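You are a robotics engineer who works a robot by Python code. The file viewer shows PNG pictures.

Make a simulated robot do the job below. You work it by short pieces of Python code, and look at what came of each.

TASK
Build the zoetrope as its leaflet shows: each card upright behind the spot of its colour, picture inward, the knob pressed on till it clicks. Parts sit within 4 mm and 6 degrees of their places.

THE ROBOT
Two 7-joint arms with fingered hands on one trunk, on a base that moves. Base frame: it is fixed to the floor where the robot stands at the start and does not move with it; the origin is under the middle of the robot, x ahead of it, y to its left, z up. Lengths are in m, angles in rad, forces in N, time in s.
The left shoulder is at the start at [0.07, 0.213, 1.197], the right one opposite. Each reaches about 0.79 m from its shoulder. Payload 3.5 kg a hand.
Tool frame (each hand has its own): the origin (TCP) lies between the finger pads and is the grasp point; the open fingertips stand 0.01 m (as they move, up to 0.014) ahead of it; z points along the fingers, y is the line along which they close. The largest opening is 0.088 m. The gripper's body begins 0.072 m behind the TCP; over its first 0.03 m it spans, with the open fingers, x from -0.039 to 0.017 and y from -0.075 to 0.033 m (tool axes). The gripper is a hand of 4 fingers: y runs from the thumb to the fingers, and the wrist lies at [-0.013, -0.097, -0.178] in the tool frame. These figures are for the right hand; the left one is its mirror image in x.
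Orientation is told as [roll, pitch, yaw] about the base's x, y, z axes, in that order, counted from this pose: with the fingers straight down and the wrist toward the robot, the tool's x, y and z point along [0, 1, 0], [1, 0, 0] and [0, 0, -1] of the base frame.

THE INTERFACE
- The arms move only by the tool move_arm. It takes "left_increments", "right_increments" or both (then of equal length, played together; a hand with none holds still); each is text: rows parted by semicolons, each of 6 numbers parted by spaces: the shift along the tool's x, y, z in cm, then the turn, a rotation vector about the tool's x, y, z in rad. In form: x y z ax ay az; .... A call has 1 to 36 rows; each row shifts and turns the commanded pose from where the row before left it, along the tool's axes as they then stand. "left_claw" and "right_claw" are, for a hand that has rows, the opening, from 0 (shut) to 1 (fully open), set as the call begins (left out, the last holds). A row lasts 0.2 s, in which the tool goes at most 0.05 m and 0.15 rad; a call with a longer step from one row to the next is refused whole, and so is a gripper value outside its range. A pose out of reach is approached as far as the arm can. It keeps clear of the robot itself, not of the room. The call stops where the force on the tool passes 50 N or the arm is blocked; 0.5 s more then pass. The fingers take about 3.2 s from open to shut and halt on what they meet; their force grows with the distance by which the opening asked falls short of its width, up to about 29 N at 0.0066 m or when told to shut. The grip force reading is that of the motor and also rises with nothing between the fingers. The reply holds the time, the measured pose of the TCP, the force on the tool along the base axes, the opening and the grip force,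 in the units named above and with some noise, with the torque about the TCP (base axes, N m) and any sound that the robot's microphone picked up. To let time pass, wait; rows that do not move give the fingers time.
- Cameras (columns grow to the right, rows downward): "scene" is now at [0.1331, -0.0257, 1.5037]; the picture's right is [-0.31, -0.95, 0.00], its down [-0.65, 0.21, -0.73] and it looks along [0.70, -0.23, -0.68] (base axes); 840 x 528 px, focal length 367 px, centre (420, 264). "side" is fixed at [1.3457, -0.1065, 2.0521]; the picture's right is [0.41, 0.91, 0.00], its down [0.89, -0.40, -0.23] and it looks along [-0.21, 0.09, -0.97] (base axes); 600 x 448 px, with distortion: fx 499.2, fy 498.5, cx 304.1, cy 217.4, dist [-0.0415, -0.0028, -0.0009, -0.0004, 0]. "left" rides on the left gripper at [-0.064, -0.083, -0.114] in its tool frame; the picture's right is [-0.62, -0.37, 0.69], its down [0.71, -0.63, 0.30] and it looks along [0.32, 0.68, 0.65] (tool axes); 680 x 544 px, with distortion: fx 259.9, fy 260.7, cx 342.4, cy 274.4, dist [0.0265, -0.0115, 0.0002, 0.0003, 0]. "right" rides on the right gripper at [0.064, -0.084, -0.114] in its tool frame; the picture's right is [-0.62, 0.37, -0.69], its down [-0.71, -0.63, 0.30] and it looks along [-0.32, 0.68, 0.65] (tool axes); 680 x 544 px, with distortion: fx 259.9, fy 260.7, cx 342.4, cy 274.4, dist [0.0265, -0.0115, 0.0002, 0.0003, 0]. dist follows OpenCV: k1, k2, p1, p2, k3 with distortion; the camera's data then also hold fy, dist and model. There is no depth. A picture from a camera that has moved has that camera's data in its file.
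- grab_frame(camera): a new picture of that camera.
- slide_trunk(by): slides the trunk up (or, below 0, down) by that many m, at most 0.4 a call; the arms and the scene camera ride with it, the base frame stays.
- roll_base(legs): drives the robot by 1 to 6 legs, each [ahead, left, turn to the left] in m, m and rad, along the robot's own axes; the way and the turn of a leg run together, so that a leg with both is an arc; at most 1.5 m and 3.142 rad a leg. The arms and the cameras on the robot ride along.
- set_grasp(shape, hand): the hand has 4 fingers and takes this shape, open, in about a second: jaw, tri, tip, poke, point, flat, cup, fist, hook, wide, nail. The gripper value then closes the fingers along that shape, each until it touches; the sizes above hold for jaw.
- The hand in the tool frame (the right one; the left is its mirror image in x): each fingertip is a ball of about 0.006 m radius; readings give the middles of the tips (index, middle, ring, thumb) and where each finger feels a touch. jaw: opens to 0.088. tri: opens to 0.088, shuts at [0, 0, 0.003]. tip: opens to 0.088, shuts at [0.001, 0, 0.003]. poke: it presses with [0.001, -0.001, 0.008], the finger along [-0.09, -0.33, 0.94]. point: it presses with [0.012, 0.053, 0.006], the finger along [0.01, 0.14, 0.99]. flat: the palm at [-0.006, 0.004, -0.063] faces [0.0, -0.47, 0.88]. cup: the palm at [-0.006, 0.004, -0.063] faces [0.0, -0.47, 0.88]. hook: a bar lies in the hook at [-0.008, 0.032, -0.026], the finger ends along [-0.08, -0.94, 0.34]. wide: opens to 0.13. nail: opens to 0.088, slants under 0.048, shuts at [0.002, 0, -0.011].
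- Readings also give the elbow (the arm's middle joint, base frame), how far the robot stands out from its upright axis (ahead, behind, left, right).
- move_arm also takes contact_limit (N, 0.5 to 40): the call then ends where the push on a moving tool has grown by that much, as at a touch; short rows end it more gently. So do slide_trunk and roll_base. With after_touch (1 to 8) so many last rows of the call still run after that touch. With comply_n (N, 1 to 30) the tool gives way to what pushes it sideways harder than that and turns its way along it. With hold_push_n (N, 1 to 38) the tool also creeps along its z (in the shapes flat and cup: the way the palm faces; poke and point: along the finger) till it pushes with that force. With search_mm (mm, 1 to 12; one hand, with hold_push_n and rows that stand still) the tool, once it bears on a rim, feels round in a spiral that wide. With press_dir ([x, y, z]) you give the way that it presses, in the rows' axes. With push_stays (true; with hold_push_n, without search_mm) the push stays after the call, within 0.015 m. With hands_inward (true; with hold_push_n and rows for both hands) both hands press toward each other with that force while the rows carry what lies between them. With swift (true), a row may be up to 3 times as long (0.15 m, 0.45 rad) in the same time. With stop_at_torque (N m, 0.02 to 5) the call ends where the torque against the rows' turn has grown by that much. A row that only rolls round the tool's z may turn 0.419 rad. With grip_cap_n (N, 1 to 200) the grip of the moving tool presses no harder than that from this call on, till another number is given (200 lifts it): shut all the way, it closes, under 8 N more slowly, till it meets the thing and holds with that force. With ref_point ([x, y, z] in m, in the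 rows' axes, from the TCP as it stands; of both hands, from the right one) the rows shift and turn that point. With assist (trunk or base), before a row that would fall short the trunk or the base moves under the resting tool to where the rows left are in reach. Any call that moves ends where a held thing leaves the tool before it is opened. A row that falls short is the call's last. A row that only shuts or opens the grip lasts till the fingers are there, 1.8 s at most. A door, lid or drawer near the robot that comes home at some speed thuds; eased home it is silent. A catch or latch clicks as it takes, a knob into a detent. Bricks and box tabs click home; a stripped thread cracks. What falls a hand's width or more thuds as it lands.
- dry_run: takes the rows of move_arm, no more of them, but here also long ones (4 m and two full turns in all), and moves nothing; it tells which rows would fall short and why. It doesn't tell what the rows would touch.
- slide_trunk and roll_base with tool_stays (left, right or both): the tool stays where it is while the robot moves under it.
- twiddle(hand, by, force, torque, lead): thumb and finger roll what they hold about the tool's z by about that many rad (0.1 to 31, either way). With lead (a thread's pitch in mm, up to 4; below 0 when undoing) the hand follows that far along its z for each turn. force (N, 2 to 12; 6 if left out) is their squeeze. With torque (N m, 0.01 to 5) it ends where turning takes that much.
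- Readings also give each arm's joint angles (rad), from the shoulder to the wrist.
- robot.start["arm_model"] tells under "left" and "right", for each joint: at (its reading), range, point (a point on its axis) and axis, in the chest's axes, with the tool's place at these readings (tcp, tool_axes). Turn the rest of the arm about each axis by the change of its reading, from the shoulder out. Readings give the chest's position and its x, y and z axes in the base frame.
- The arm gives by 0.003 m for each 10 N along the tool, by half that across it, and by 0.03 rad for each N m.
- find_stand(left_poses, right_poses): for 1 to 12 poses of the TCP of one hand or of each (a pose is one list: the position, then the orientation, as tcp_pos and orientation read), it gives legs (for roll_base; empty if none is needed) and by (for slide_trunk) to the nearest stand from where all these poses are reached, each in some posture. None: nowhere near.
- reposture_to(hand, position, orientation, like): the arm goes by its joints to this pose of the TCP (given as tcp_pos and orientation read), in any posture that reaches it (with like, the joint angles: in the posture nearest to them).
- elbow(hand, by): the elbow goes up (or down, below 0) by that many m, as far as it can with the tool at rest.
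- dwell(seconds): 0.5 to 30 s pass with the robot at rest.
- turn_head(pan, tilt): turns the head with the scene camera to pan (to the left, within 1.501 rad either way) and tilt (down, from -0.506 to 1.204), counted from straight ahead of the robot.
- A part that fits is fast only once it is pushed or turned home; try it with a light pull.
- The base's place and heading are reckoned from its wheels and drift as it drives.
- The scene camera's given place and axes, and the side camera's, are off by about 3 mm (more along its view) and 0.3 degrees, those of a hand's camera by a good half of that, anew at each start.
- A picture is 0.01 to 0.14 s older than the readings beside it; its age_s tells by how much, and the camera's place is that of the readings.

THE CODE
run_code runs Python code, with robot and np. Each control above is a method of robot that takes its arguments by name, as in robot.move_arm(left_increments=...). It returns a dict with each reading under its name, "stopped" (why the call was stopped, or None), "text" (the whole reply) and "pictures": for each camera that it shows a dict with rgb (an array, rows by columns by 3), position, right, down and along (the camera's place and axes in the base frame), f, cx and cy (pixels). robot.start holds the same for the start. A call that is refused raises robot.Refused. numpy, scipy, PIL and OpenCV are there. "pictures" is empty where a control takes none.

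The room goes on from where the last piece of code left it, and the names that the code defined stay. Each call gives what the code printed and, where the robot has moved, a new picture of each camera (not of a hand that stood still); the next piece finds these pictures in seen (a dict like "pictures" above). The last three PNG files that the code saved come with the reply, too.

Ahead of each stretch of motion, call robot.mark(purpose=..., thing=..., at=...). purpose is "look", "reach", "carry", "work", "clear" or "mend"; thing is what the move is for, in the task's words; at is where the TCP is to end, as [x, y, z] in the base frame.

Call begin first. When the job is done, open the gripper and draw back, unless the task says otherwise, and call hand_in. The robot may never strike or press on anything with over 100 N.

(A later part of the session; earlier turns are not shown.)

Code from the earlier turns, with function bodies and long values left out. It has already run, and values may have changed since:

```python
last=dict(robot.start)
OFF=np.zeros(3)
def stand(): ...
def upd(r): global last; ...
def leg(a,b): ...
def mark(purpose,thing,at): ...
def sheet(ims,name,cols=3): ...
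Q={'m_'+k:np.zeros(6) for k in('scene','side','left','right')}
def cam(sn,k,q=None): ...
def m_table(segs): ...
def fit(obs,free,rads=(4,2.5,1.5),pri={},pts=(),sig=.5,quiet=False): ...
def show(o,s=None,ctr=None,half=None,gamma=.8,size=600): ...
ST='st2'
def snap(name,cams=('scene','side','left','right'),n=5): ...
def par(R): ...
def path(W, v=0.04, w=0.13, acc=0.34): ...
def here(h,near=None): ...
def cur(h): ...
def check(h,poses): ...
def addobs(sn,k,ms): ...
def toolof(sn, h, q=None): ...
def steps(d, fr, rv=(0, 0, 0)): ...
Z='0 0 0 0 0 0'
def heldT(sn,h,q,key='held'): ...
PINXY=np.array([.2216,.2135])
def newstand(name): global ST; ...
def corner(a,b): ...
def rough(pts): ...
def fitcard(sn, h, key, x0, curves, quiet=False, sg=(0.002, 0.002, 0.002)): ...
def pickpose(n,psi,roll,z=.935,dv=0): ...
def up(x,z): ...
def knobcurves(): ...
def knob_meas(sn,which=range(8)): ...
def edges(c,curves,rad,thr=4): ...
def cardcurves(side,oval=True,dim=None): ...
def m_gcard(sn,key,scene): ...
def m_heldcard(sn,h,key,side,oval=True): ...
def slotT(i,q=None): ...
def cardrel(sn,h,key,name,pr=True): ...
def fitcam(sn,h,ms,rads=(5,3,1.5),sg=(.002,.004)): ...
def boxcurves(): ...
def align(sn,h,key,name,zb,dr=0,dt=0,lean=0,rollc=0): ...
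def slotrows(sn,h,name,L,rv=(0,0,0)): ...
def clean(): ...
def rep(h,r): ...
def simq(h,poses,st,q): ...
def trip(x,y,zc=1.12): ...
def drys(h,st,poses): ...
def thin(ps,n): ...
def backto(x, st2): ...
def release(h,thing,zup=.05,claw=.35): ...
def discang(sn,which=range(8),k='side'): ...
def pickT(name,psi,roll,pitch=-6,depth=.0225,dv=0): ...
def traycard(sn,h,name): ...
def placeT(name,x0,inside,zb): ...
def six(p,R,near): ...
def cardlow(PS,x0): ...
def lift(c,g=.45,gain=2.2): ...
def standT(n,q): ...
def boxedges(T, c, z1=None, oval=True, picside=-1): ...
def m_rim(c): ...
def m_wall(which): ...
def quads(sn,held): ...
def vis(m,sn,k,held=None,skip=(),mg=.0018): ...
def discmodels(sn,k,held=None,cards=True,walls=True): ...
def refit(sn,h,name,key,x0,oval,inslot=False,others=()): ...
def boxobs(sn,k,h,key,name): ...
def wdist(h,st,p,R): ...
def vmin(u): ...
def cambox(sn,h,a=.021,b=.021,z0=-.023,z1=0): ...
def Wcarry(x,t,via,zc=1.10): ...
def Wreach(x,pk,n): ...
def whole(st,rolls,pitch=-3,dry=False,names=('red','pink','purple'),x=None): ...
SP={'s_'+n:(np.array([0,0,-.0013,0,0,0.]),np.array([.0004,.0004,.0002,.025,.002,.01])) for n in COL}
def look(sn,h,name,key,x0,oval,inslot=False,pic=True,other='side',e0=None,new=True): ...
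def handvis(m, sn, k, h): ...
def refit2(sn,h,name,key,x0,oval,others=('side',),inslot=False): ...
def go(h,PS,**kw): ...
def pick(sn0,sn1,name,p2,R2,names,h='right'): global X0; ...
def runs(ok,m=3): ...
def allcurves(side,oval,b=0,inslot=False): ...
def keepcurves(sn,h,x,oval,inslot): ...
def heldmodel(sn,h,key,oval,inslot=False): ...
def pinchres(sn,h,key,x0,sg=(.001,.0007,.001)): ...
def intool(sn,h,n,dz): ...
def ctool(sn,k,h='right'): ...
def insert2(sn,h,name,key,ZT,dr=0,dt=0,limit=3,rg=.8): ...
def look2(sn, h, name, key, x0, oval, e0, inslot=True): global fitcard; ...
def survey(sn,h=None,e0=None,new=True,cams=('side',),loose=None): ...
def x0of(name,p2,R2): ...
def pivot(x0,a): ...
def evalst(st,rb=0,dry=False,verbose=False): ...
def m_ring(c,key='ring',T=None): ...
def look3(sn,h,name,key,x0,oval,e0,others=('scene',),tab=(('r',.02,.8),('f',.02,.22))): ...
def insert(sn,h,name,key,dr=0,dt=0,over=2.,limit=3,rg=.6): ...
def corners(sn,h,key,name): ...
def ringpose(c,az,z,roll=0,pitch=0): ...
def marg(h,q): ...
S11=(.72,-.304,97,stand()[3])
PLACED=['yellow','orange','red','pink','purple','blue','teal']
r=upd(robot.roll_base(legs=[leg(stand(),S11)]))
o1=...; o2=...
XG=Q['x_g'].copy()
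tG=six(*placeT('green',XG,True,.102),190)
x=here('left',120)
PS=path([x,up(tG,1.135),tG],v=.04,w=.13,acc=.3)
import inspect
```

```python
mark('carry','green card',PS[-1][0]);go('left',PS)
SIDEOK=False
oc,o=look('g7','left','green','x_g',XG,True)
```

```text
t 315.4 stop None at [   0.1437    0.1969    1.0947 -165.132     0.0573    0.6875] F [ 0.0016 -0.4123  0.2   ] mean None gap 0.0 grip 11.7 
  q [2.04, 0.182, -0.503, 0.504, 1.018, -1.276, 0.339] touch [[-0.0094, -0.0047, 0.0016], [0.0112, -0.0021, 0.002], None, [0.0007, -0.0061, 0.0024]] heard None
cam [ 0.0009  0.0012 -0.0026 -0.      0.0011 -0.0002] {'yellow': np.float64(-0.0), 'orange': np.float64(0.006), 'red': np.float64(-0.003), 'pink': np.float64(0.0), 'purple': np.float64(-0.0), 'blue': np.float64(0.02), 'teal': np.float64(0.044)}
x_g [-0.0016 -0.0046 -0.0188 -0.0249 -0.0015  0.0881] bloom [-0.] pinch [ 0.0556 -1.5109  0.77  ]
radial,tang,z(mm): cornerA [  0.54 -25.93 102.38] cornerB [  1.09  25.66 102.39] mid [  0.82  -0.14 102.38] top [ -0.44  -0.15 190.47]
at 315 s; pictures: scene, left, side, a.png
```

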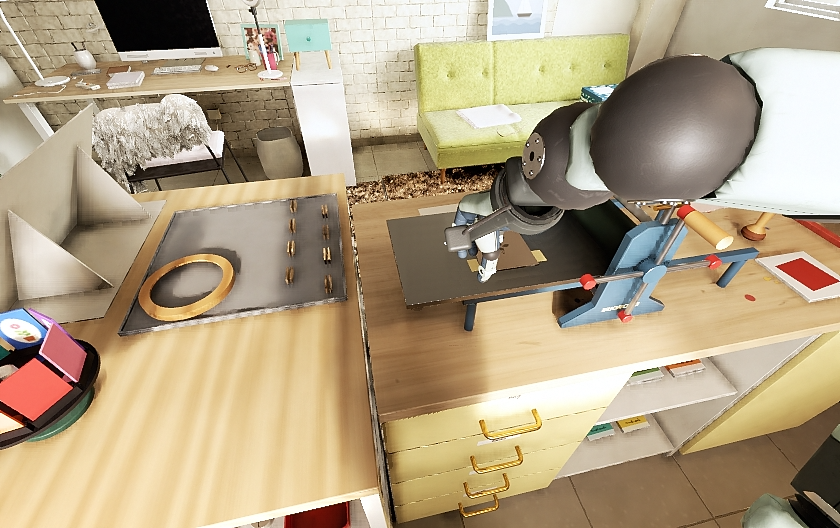

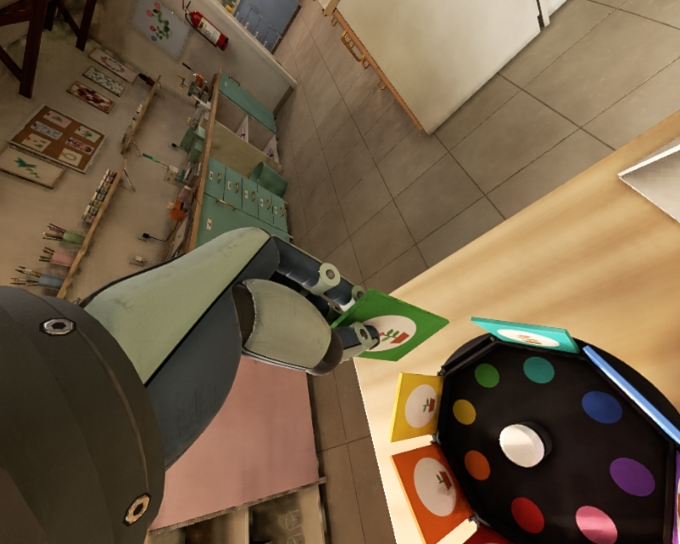

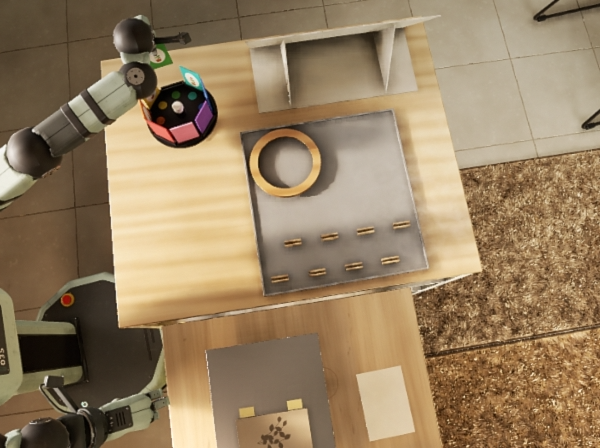

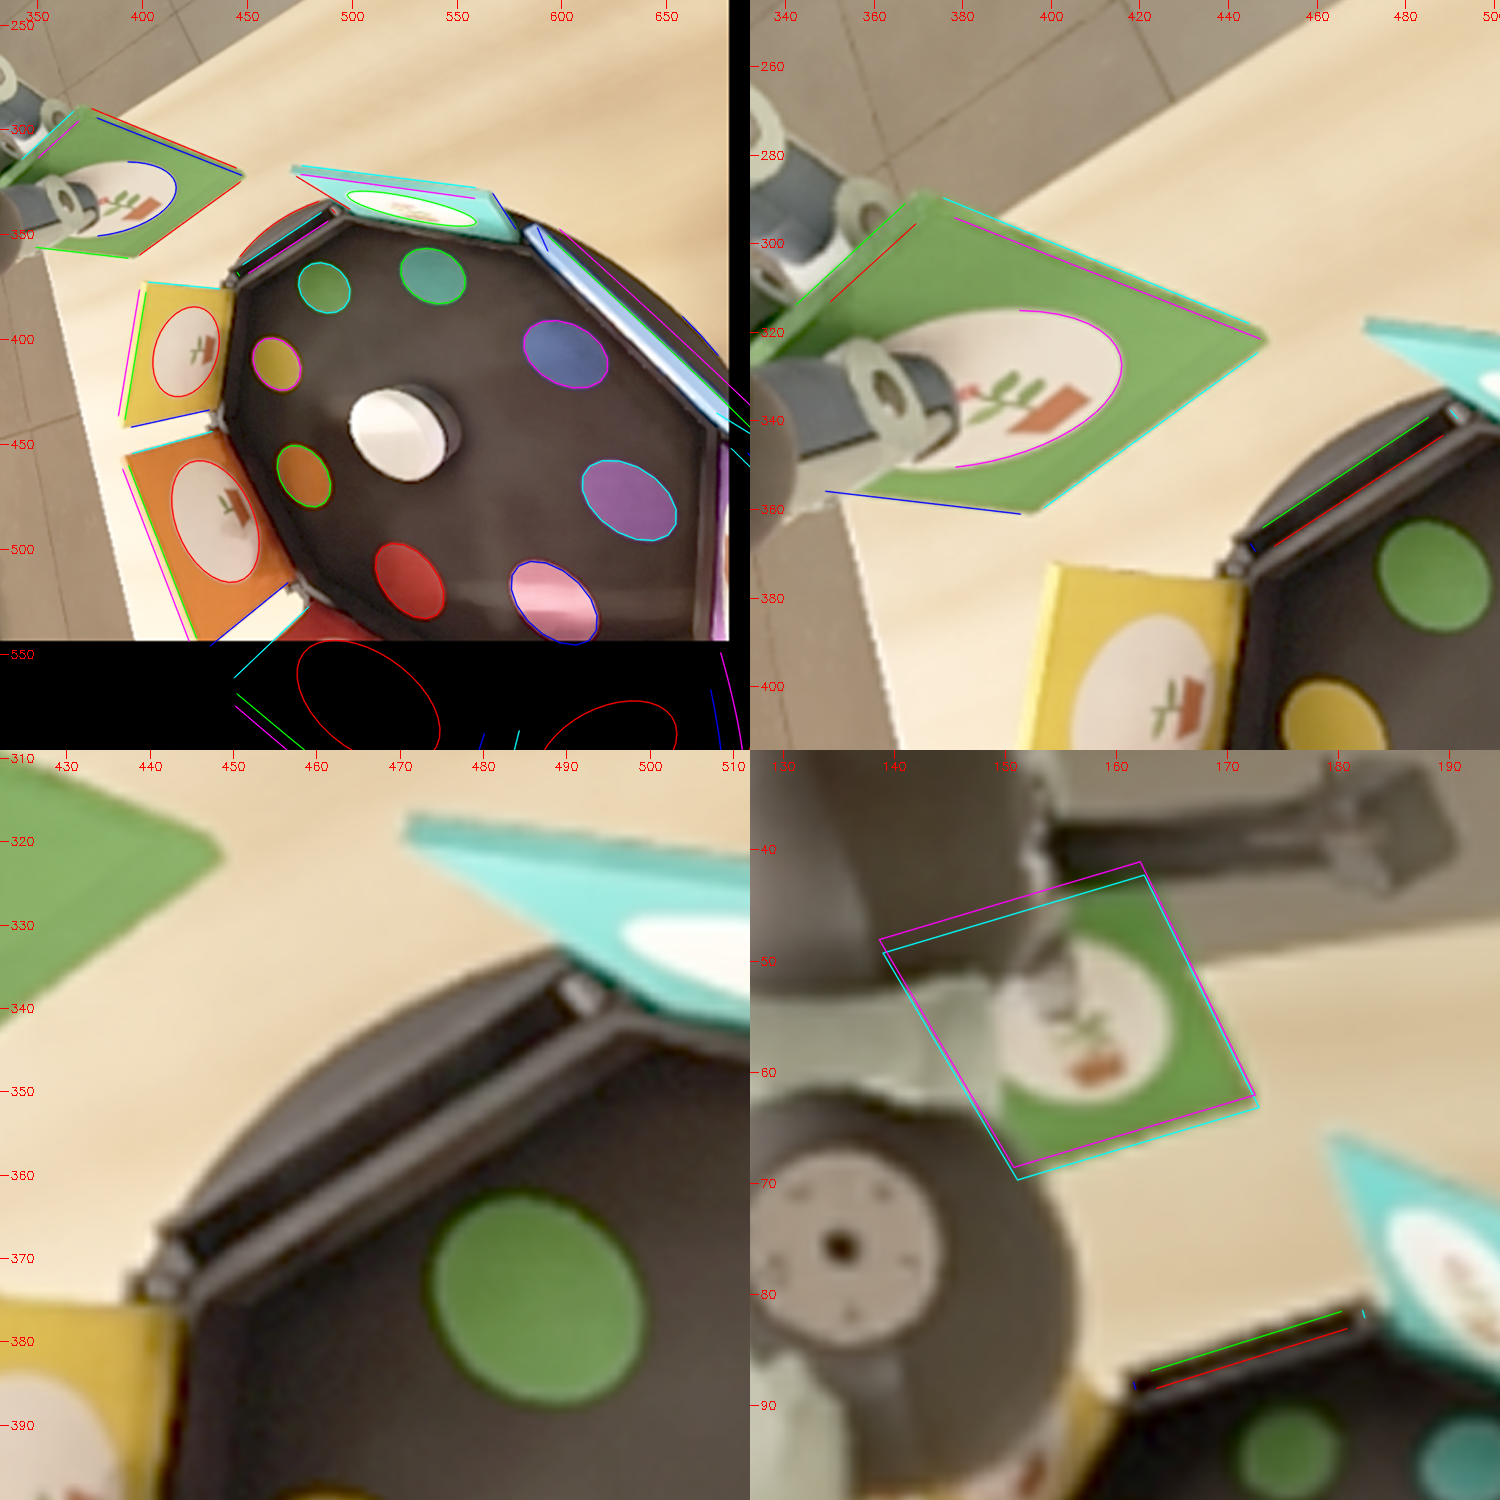

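```python
ob=refit2('g7','left','green','x_g',XG,True)
sheet([show(o_,gamma=.6,size=750) for o_ in ob],'a.png',2)
d,rv,p2,R2=align('g7','left','x_g','green',.0155)
```

```text
g7/left:105,0.08 g7/side:13,0.09
x_g [-0.0016 -0.0047 -0.0189 -0.0248 -0.0017  0.0885] +- [0.0002 0.0004 0.0005 0.0024 0.0029 0.0037]
x_b [-0.] +- [0.0001]
pinch [ 0.1176 -1.3992  0.9266]
radial,tang,z(mm): cornerA [  0.45 -26.01 102.54] cornerB [  1.02  25.59 102.54] mid [  0.73  -0.21 102.54] top [ -0.52  -0.2  190.63]
d [ 0.09  1.16 87.08] rv [ 0.014  0.001 -0.011] to [0.1445 0.1972 1.0073] [-164.5209    0.158     1.4171]
at 315 s; pictures: a.png
```

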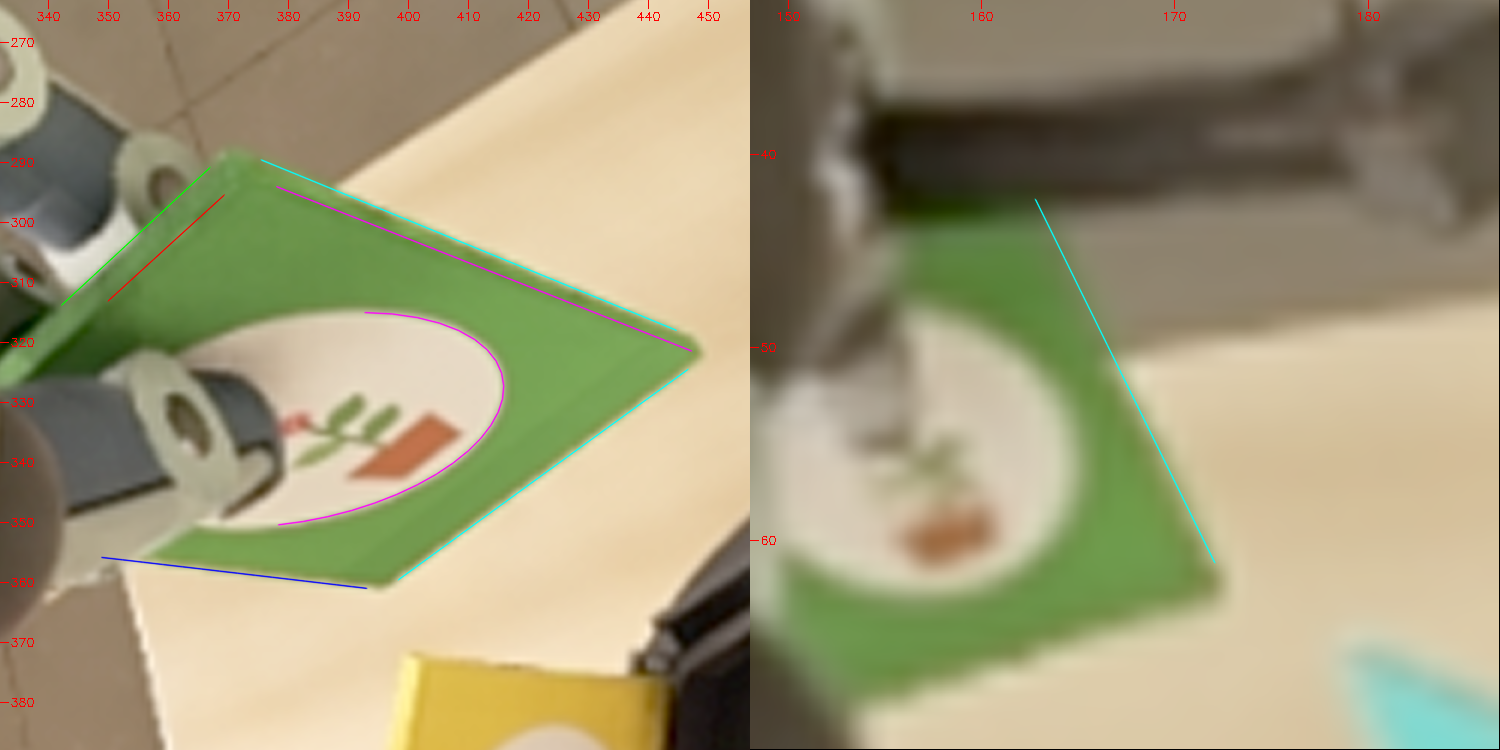

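```python
XG=Q['x_g'].copy()
mark('carry','green card',p2)
go('left',steps(d,[1,2,2.5,2,1.2,.5],rv)+'; '+Z)
oc,o=look('g8','left','green','x_g',XG,True,e0=Q['e_g7left'])
```

```text
t 317.4 stop None at [   0.1436    0.1986    1.0078 -164.5673    0.3437    1.4897] F [-0.1429 -0.6554 -0.2   ] mean None gap 0.0 grip 12.2 
  q [1.997, 0.264, -0.11, 0.618, 1.187, -0.892, 0.325] touch [[-0.0089, -0.0038, 0.0019], [0.0112, -0.0019, 0.0013], None, [0.0011, -0.0054, 0.0024]] heard None
cam [-0.0003  0.001  -0.0013  0.0011  0.0003  0.0009] {'yellow': np.float64(0.001), 'orange': np.float64(0.01), 'red': np.float64(-0.0), 'pink': np.float64(0.0), 'purple': np.float64(0.0), 'blue': np.float64(0.019), 'teal': np.float64(0.043)}
x_g [-0.0018 -0.0051 -0.0192 -0.0308  0.0012  0.0892] bloom [-0.] pinch [ 0.1507 -1.0981  0.3314]
radial,tang,z(mm): cornerA [  0.36 -25.68  14.84] cornerB [ 0.43 25.91 15.13] mid [ 0.4   0.12 14.98] top [ -0.09  -0.37 103.08]
at 317 s; pictures: scene, left, side, a.png
```

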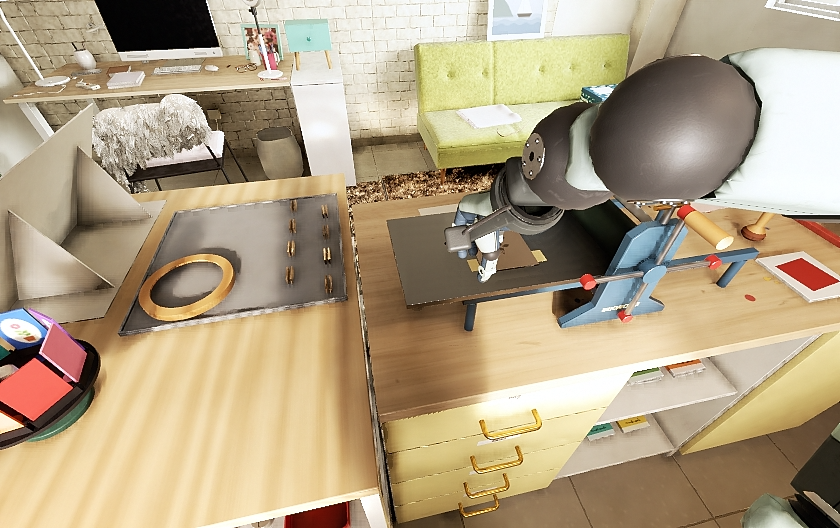

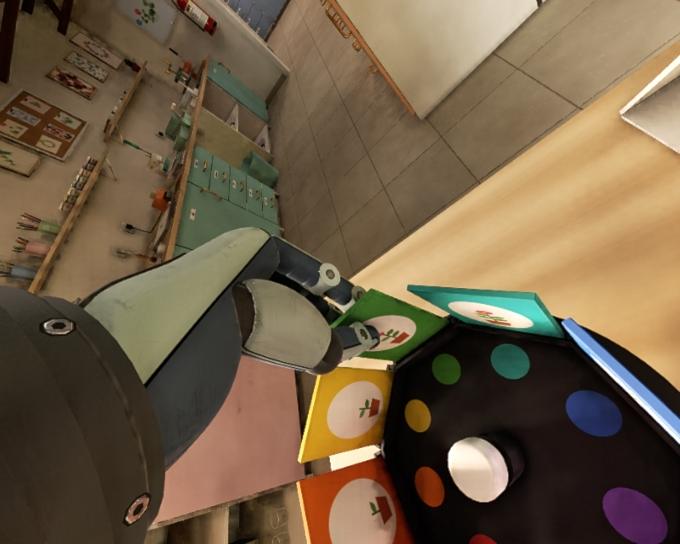

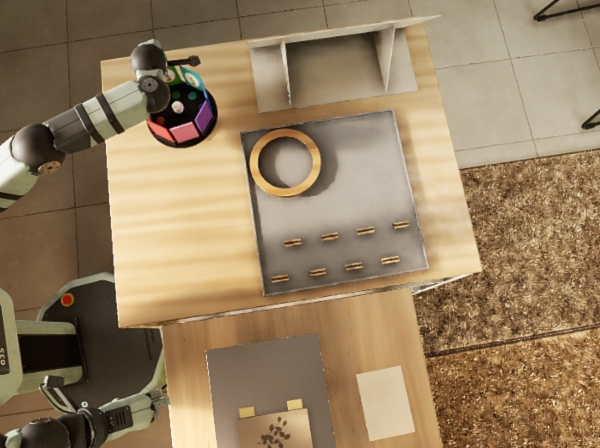

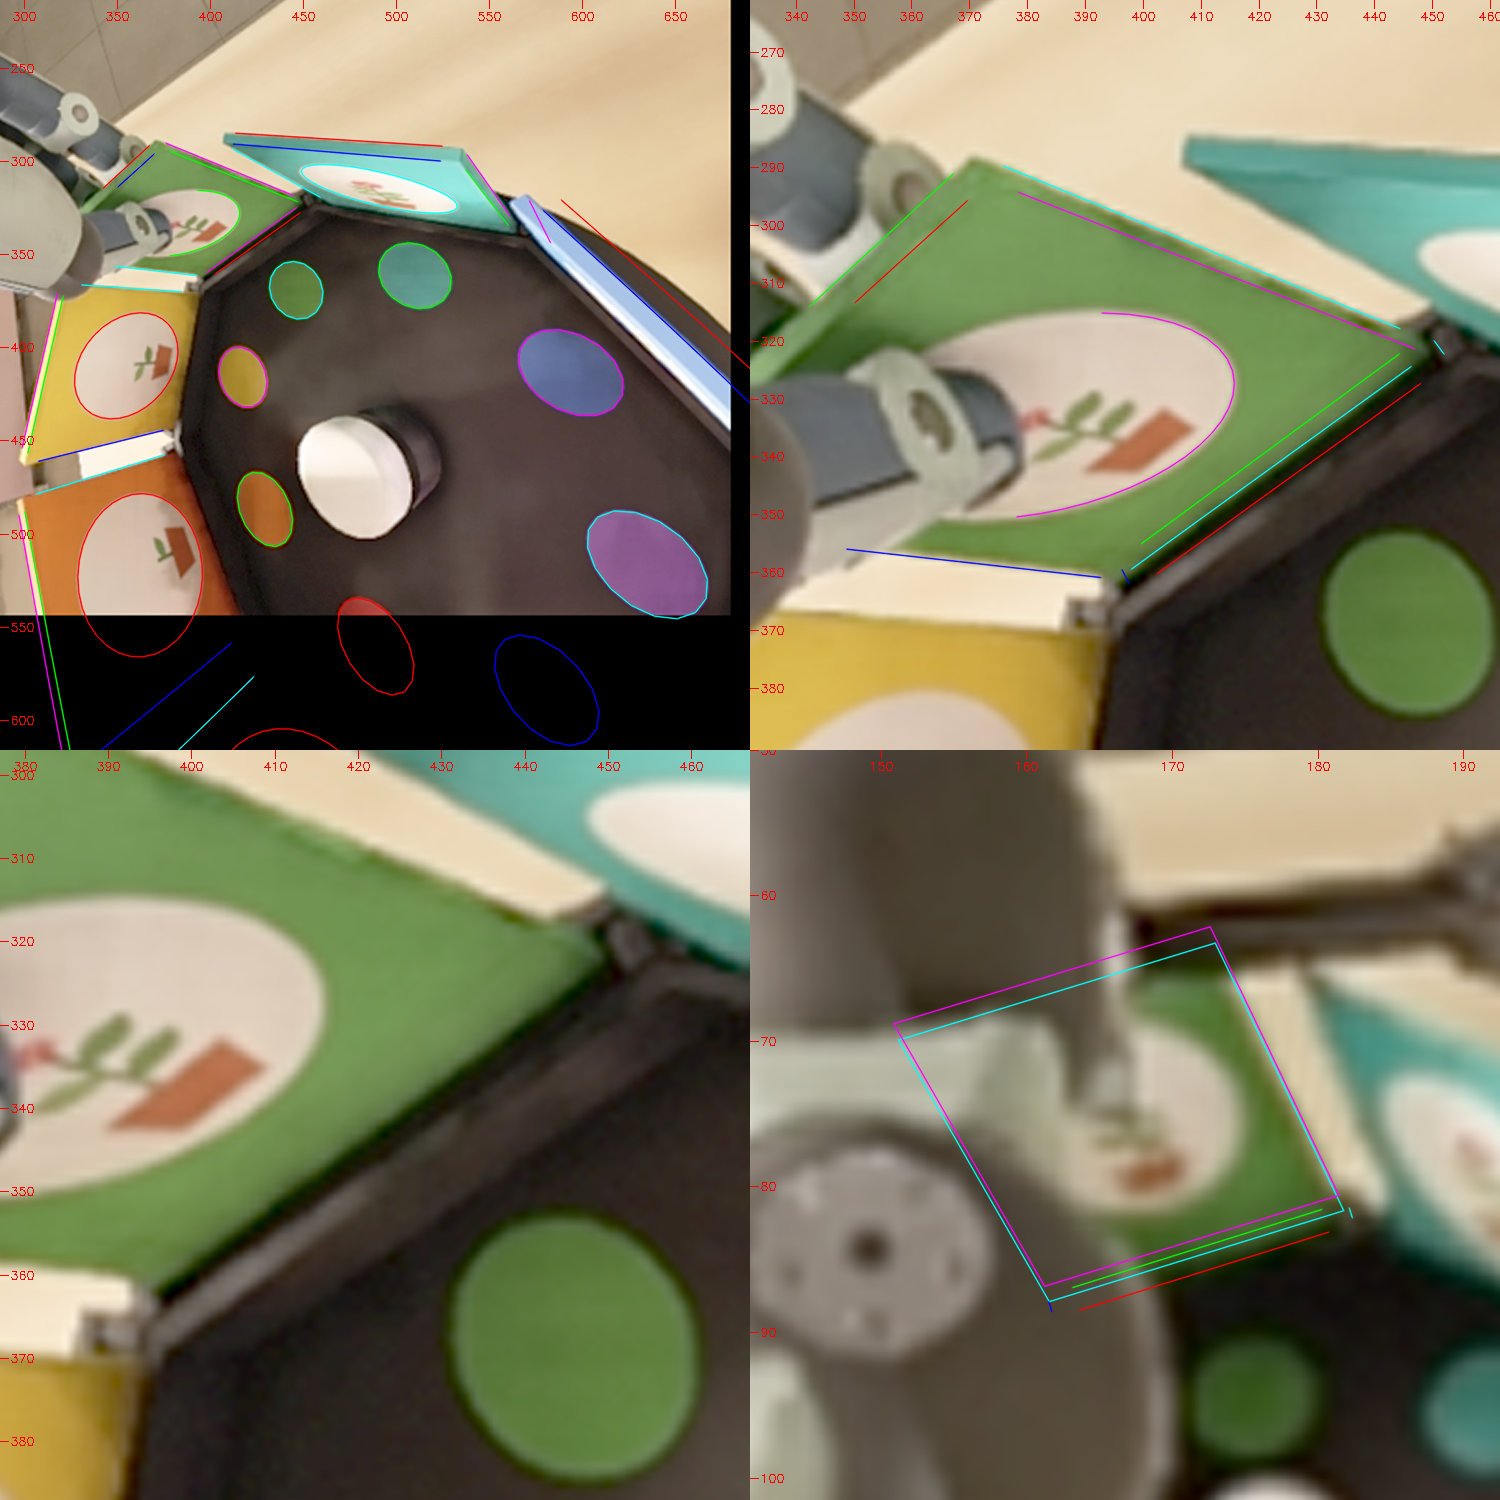

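```python
XG=Q['x_g'].copy()
p,R=cur('left');mark('carry','green card',p-[0,0,.0165])
insert('g8','left','green','x_g',0,0)
snap('g9',('left','side','scene'))
oc,o=look2('g9','left','green','x_g',XG,True,Q['e_g8left'])
```

```text
t 320.1 stop None at [   0.1439    0.198     0.9914 -164.5011    0.        1.7189] F [-0.317   0.4353  1.7   ] mean [-0.2014  0.021   1.45  ] gap 0.0 grip 12.1 
  q [1.998, 0.288, -0.03, 0.66, 1.192, -0.805, 0.351] touch [[-0.0088, -0.0033, 0.0026], [0.0115, -0.002, 0.0027], None, [0.0014, -0.006, 0.003]] heard None
cam [ 0.002   0.002  -0.0013 -0.0025  0.0121 -0.0019] {'yellow': np.float64(0.007), 'orange': np.float64(0.001), 'red': np.float64(0.0), 'pink': np.float64(-0.0), 'purple': np.float64(-0.0), 'blue': np.float64(0.02), 'teal': np.float64(0.046)}
x_g [-0.0022 -0.0051 -0.0197 -0.026   0.0092  0.0851] bloom [-0.0001] pinch [ 0.1777 -0.9497  0.5335]
radial,tang,z(mm): cornerA [ -1.15 -26.01  -0.15] cornerB [-1.14 25.58  0.27] mid [-1.15 -0.22  0.06] top [-1.86 -0.94 88.15]
at 320 s; pictures: scene, left, side, a.png
```

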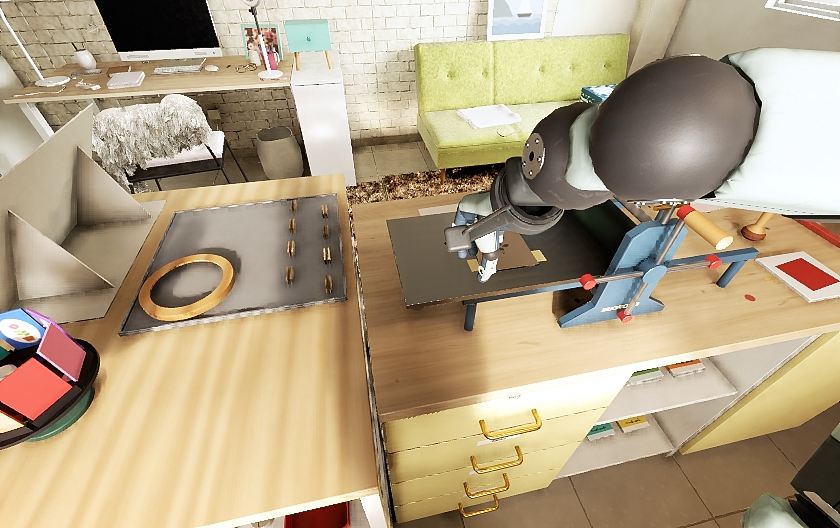

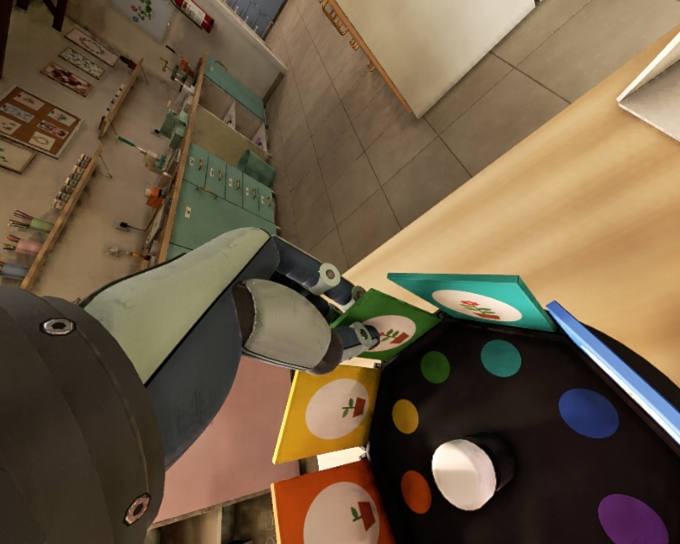

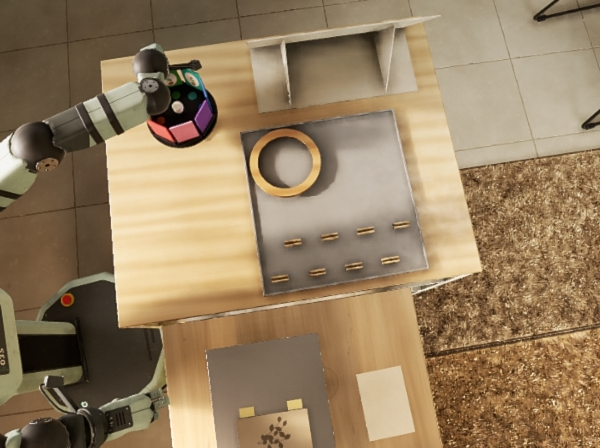

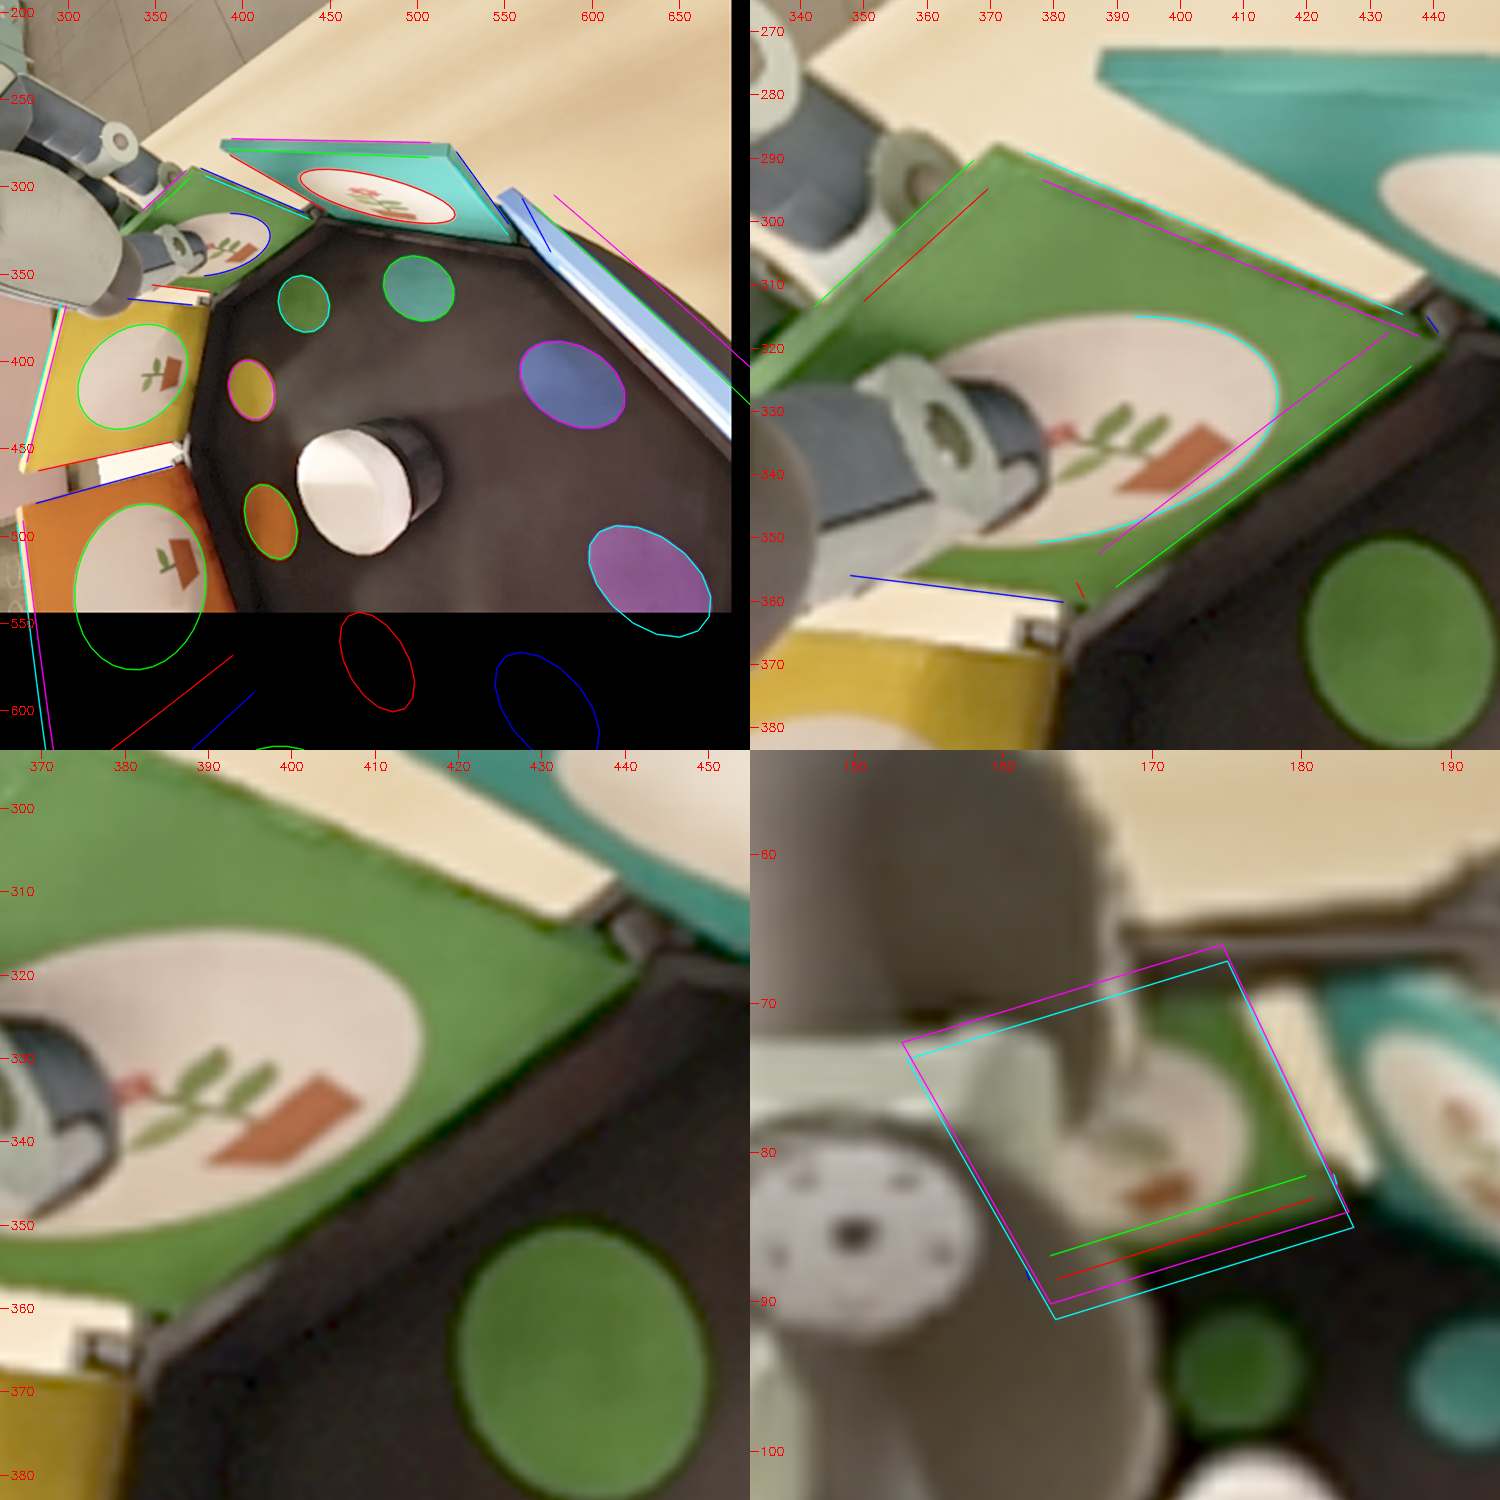

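```python
release('left','green card',zup=.06)
if 'green' not in PLACED: PLACED.append('green')
print(PLACED,[k for k in SP])
ob=survey('g10','left',e0=Q['e_g8left'],cams=())
```

```text
t 323.3 stop None at [   0.1438    0.1976    1.0493 -164.673     0.        1.8335] F [0.8214 0.8279 0.3   ] mean None gap 0.0316 grip 0.0 
  q [2.028, 0.222, -0.281, 0.567, 1.14, -1.072, 0.305] touch None heard None
['yellow', 'orange', 'red', 'pink', 'purple', 'blue', 'teal', 'green'] ['s_green', 's_yellow', 's_orange', 's_red', 's_pink', 's_purple', 's_blue', 's_teal']
e_g10left [ 0.001   0.001   0.      0.0016  0.0003 -0.0024]
s_yellow [-0.0002  0.0002 -0.0012  0.0009 -0.0006 -0.0048]
s_orange [-0.0002 -0.0003 -0.0012  0.0025  0.0009  0.0019]
s_red [ 0.     -0.     -0.0013  0.      0.     -0.    ]
s_pink [ 0.     -0.     -0.0013 -0.      0.      0.    ]
s_purple [-0.      0.     -0.0013 -0.     -0.     -0.    ]
s_blue [ 0.0002 -0.0003 -0.0013  0.0191  0.0004  0.0013]
s_teal [-0.0019  0.0004 -0.0013  0.0396 -0.0003  0.0004]
s_green [-0.0005 -0.0001 -0.0011  0.0006 -0.001   0.0003]
at 323 s; pictures: scene, left, side, a.png
```

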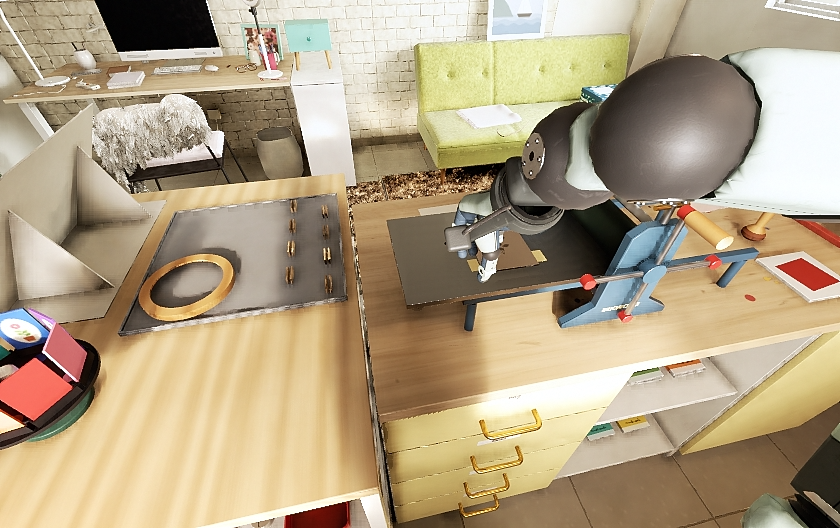

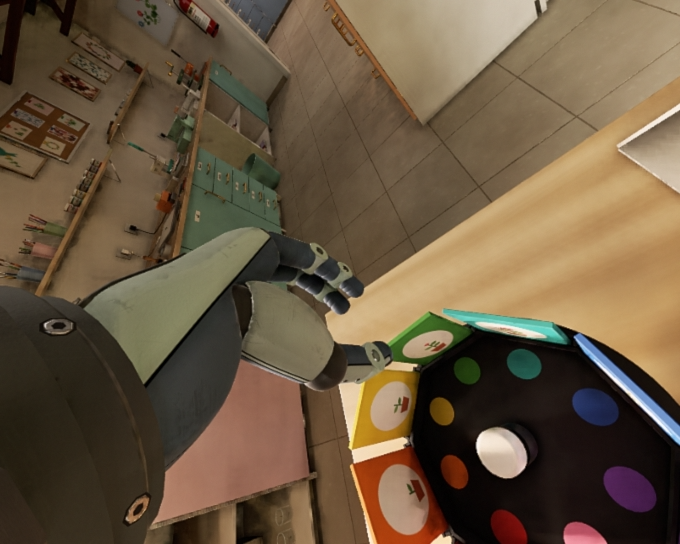

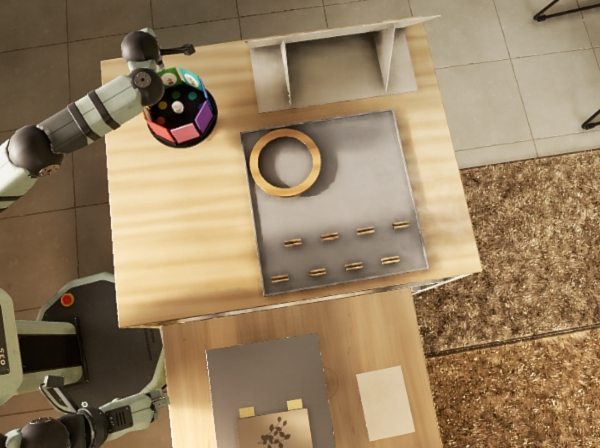

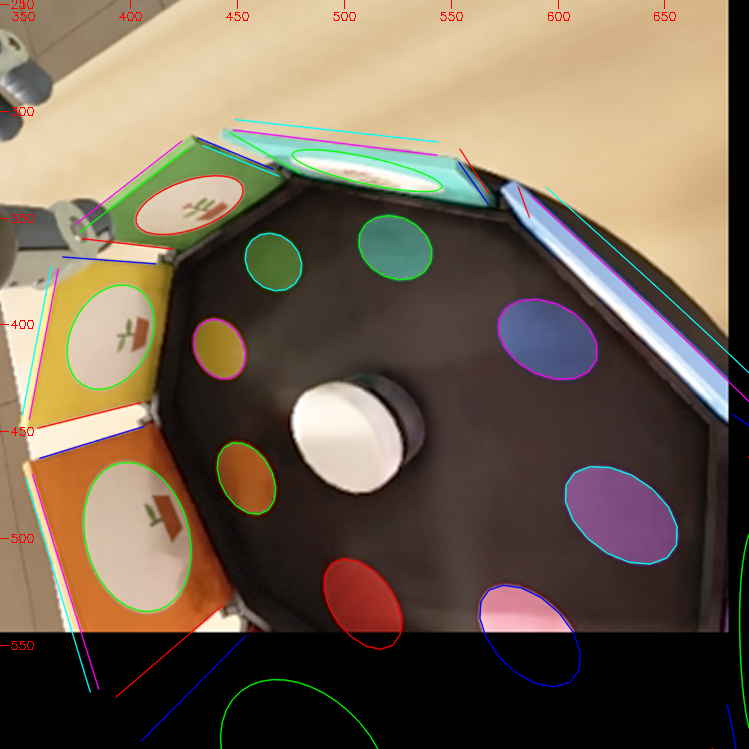

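```python
print(SP['s_teal'])
for n in PLACED: Q['s_'+n]=SP['s_'+n][0].copy()
Q['s_green'][3]=-.02;Q['s_blue'][3]=-.02
ob=survey('g10','left',e0=Q['e_g10left'],cams=(),new=False,loose=['green','teal','blue'])
```

```text
(array([ 0.    ,  0.    , -0.0013,  0.    ,  0.    ,  0.    ]), array([0.0004, 0.0004, 0.0002, 0.025 , 0.002 , 0.01  ]))
e_g10left [ 0.0011  0.0012 -0.0003  0.0004  0.0001 -0.0024]
s_yellow [-0.0002  0.0002 -0.0012 -0.0005 -0.0004 -0.0043]
s_orange [-0.0002 -0.0002 -0.0012  0.0007  0.0008  0.002 ]
s_red [-0.      0.     -0.0013  0.     -0.     -0.    ]
s_pink [ 0.      0.     -0.0013 -0.      0.      0.    ]
s_purple [ 0.      0.     -0.0013  0.     -0.     -0.    ]
s_blue [-0.0008  0.0003 -0.0003 -0.0037  0.0186 -0.0016]
s_teal [-0.0006  0.0006 -0.0014 -0.0084  0.003  -0.005 ]
s_green [-0.0006  0.     -0.0013  0.     -0.0005 -0.0003]
at 323 s; pictures: a.png
```

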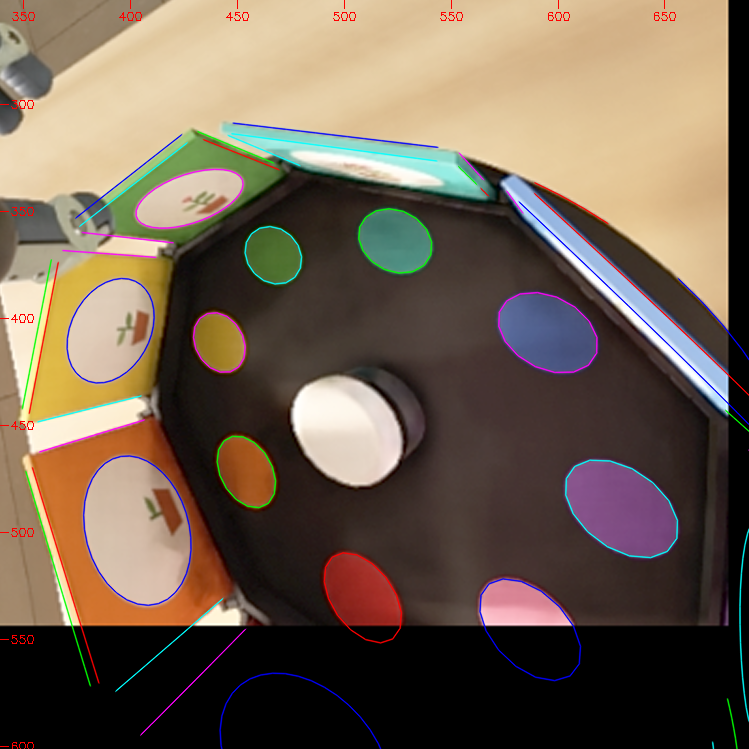

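```python
print([k for k in last if k.startswith('left')])
for k in last:
    if k.startswith('left') and 'tip' in k: print(k,last[k])
x=here('left',195);y=ringpose(Q['ring'],300,.915);print(x,y)
W=[x,x+[.015,.005,.045,-3,0,0],np.r_[.33,.30,1.10,140,0,0],up(y,1.04),y]
PS=path(W,v=.048,w=.145,acc=.5)
q=check('left',PS)
for p,R in PS: print(np.round(p,3),np.round(par(R),1),round(np.hypot(*(p[:2]-PINXY)),3))
```

```text
['left_tcp_pos', 'left_orientation', 'left_force', 'left_torque', 'left_finger_gap', 'left_grasp_force', 'left_shape', 'left_fingertips', 'left_joint angles', 'left_elbow', 'left_mean force', "left joints allow a turn about the tool's z of", 'left_touch']
left_fingertips [[-0.0067, 0.0223, 0.0028], [0.0079, 0.0206, 0.003], [0.0216, -0.006, -0.0474], [-0.0001, -0.0223, 0.0017]]
[  0.1438   0.1976   1.0493 195.327    0.       1.8335] [  0.4075   0.3799   0.915  120.       0.       0.    ]
rows 13 err 0.0001 margin 0.29 wd 0.550 leaflet [0.469 0.263 0.237 0.162 0.136] q [ 1.94  0.07  0.35  0.85  0.6  -0.36 -0.07] elbow [0.461 0.026 1.201]
every row is in reach
[0.155 0.203 1.069] [-167.5    0.     1.8] 0.067
[0.183 0.217 1.087] [-175.5   -0.     1.5] 0.038
[0.211 0.232 1.094] [176.4   0.    1.3] 0.022
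[0.237 0.247 1.097] [168.4   0.    1. ] 0.037
[0.263 0.262 1.097] [160.4   0.    0.7] 0.064
[0.29  0.279 1.096] [152.3   0.    0.5] 0.095
[0.317 0.297 1.092] [144.3   0.    0.2] 0.127
[0.346 0.319 1.083] [136.3   0.    0.1] 0.163
[0.375 0.346 1.065] [128.5   0.    0. ] 0.202
[0.394 0.366 1.029] [123.4   0.    0. ] 0.231
[0.404 0.376 0.984] [121.   0.   0.] 0.244
[0.407 0.38  0.938] [120.1   0.    0. ] 0.249
[0.408 0.38  0.915] [120.   0.   0.] 0.25
at 323 s; pictures: scene, side
```

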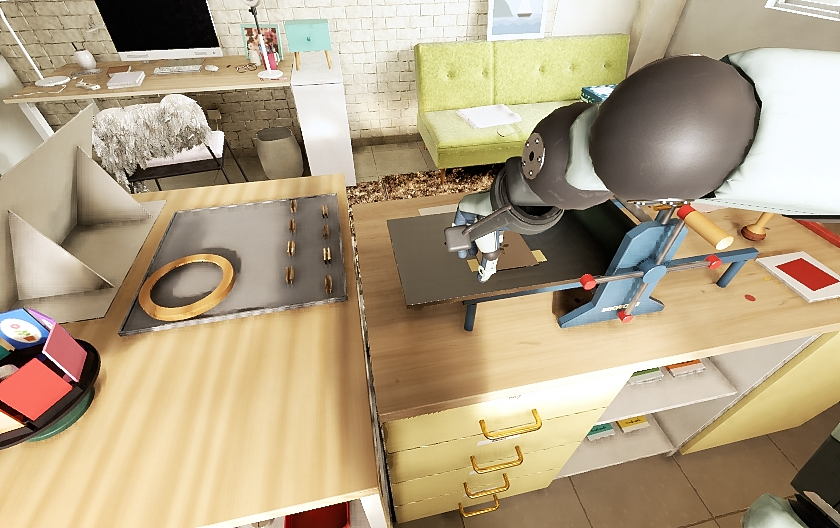

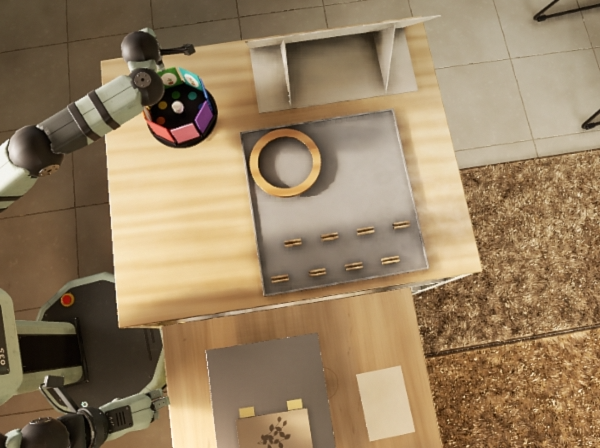

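```python
mark('reach','ring',np.r_[y[:2],.878]);go('left',PS,claw=.45)
snap('r1',('left','side','scene'))
print(last['left_fingertips'])
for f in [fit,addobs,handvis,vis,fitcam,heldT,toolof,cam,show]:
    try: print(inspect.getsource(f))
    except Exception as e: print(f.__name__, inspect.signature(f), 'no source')
```

```text
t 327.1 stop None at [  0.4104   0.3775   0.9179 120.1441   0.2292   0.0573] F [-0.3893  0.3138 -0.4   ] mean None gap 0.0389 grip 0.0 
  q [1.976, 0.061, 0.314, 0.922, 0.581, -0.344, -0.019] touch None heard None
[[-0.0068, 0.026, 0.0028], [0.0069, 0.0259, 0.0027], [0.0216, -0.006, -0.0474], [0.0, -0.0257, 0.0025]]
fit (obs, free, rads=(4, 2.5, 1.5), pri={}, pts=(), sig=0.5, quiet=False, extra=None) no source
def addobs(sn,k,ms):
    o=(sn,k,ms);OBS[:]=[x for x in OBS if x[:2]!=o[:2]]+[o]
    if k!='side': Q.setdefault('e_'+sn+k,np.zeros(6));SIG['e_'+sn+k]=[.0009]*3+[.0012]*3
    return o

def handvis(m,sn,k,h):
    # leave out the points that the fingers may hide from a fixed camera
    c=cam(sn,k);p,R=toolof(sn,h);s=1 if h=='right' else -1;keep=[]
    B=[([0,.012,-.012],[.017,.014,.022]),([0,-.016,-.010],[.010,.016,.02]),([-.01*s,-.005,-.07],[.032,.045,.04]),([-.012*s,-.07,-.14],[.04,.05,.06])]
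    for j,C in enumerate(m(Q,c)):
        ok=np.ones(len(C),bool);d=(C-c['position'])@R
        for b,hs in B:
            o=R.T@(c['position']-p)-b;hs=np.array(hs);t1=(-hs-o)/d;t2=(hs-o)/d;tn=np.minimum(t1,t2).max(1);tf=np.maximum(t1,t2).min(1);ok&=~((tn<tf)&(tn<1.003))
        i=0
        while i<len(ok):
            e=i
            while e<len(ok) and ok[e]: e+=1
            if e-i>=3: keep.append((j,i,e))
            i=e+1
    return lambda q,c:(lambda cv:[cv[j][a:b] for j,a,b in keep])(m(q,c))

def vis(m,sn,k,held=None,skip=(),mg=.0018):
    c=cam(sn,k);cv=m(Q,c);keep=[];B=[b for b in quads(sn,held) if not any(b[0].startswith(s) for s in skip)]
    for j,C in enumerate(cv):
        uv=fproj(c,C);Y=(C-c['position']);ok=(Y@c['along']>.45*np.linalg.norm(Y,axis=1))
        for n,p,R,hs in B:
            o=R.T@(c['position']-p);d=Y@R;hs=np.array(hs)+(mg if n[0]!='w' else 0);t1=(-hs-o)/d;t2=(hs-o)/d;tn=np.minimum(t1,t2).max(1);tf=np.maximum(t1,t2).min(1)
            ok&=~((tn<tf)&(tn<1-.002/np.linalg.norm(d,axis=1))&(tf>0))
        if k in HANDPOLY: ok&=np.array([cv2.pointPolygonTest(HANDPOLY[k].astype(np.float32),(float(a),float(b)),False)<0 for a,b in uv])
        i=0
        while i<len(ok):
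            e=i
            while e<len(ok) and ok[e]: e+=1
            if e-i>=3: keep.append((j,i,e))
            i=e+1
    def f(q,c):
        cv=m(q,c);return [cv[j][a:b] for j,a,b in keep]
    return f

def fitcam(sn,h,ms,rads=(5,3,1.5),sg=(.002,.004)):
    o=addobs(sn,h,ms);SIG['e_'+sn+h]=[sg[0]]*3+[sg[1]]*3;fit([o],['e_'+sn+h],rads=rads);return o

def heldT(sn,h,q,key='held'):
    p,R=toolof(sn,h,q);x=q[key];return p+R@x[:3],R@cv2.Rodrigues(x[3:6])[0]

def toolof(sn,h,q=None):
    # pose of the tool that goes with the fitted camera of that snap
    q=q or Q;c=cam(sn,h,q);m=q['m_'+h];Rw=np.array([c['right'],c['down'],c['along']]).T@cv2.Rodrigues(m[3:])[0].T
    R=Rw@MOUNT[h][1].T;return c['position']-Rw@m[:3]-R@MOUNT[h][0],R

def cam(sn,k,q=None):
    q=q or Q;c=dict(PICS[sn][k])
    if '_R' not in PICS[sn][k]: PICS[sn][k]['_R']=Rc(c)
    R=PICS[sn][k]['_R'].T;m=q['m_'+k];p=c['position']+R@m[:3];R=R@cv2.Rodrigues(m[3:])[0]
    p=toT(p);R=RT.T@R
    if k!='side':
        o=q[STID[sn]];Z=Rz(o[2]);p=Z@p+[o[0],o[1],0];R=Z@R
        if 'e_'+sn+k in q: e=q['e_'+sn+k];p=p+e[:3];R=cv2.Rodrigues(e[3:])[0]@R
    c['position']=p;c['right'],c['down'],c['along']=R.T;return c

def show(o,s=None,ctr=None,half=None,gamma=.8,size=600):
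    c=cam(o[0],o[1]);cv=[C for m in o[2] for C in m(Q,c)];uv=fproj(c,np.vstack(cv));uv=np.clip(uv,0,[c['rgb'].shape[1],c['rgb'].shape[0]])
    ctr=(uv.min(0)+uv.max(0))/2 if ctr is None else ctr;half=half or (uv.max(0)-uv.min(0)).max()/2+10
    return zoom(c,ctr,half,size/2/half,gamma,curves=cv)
at 327 s; pictures: scene, left, side
```

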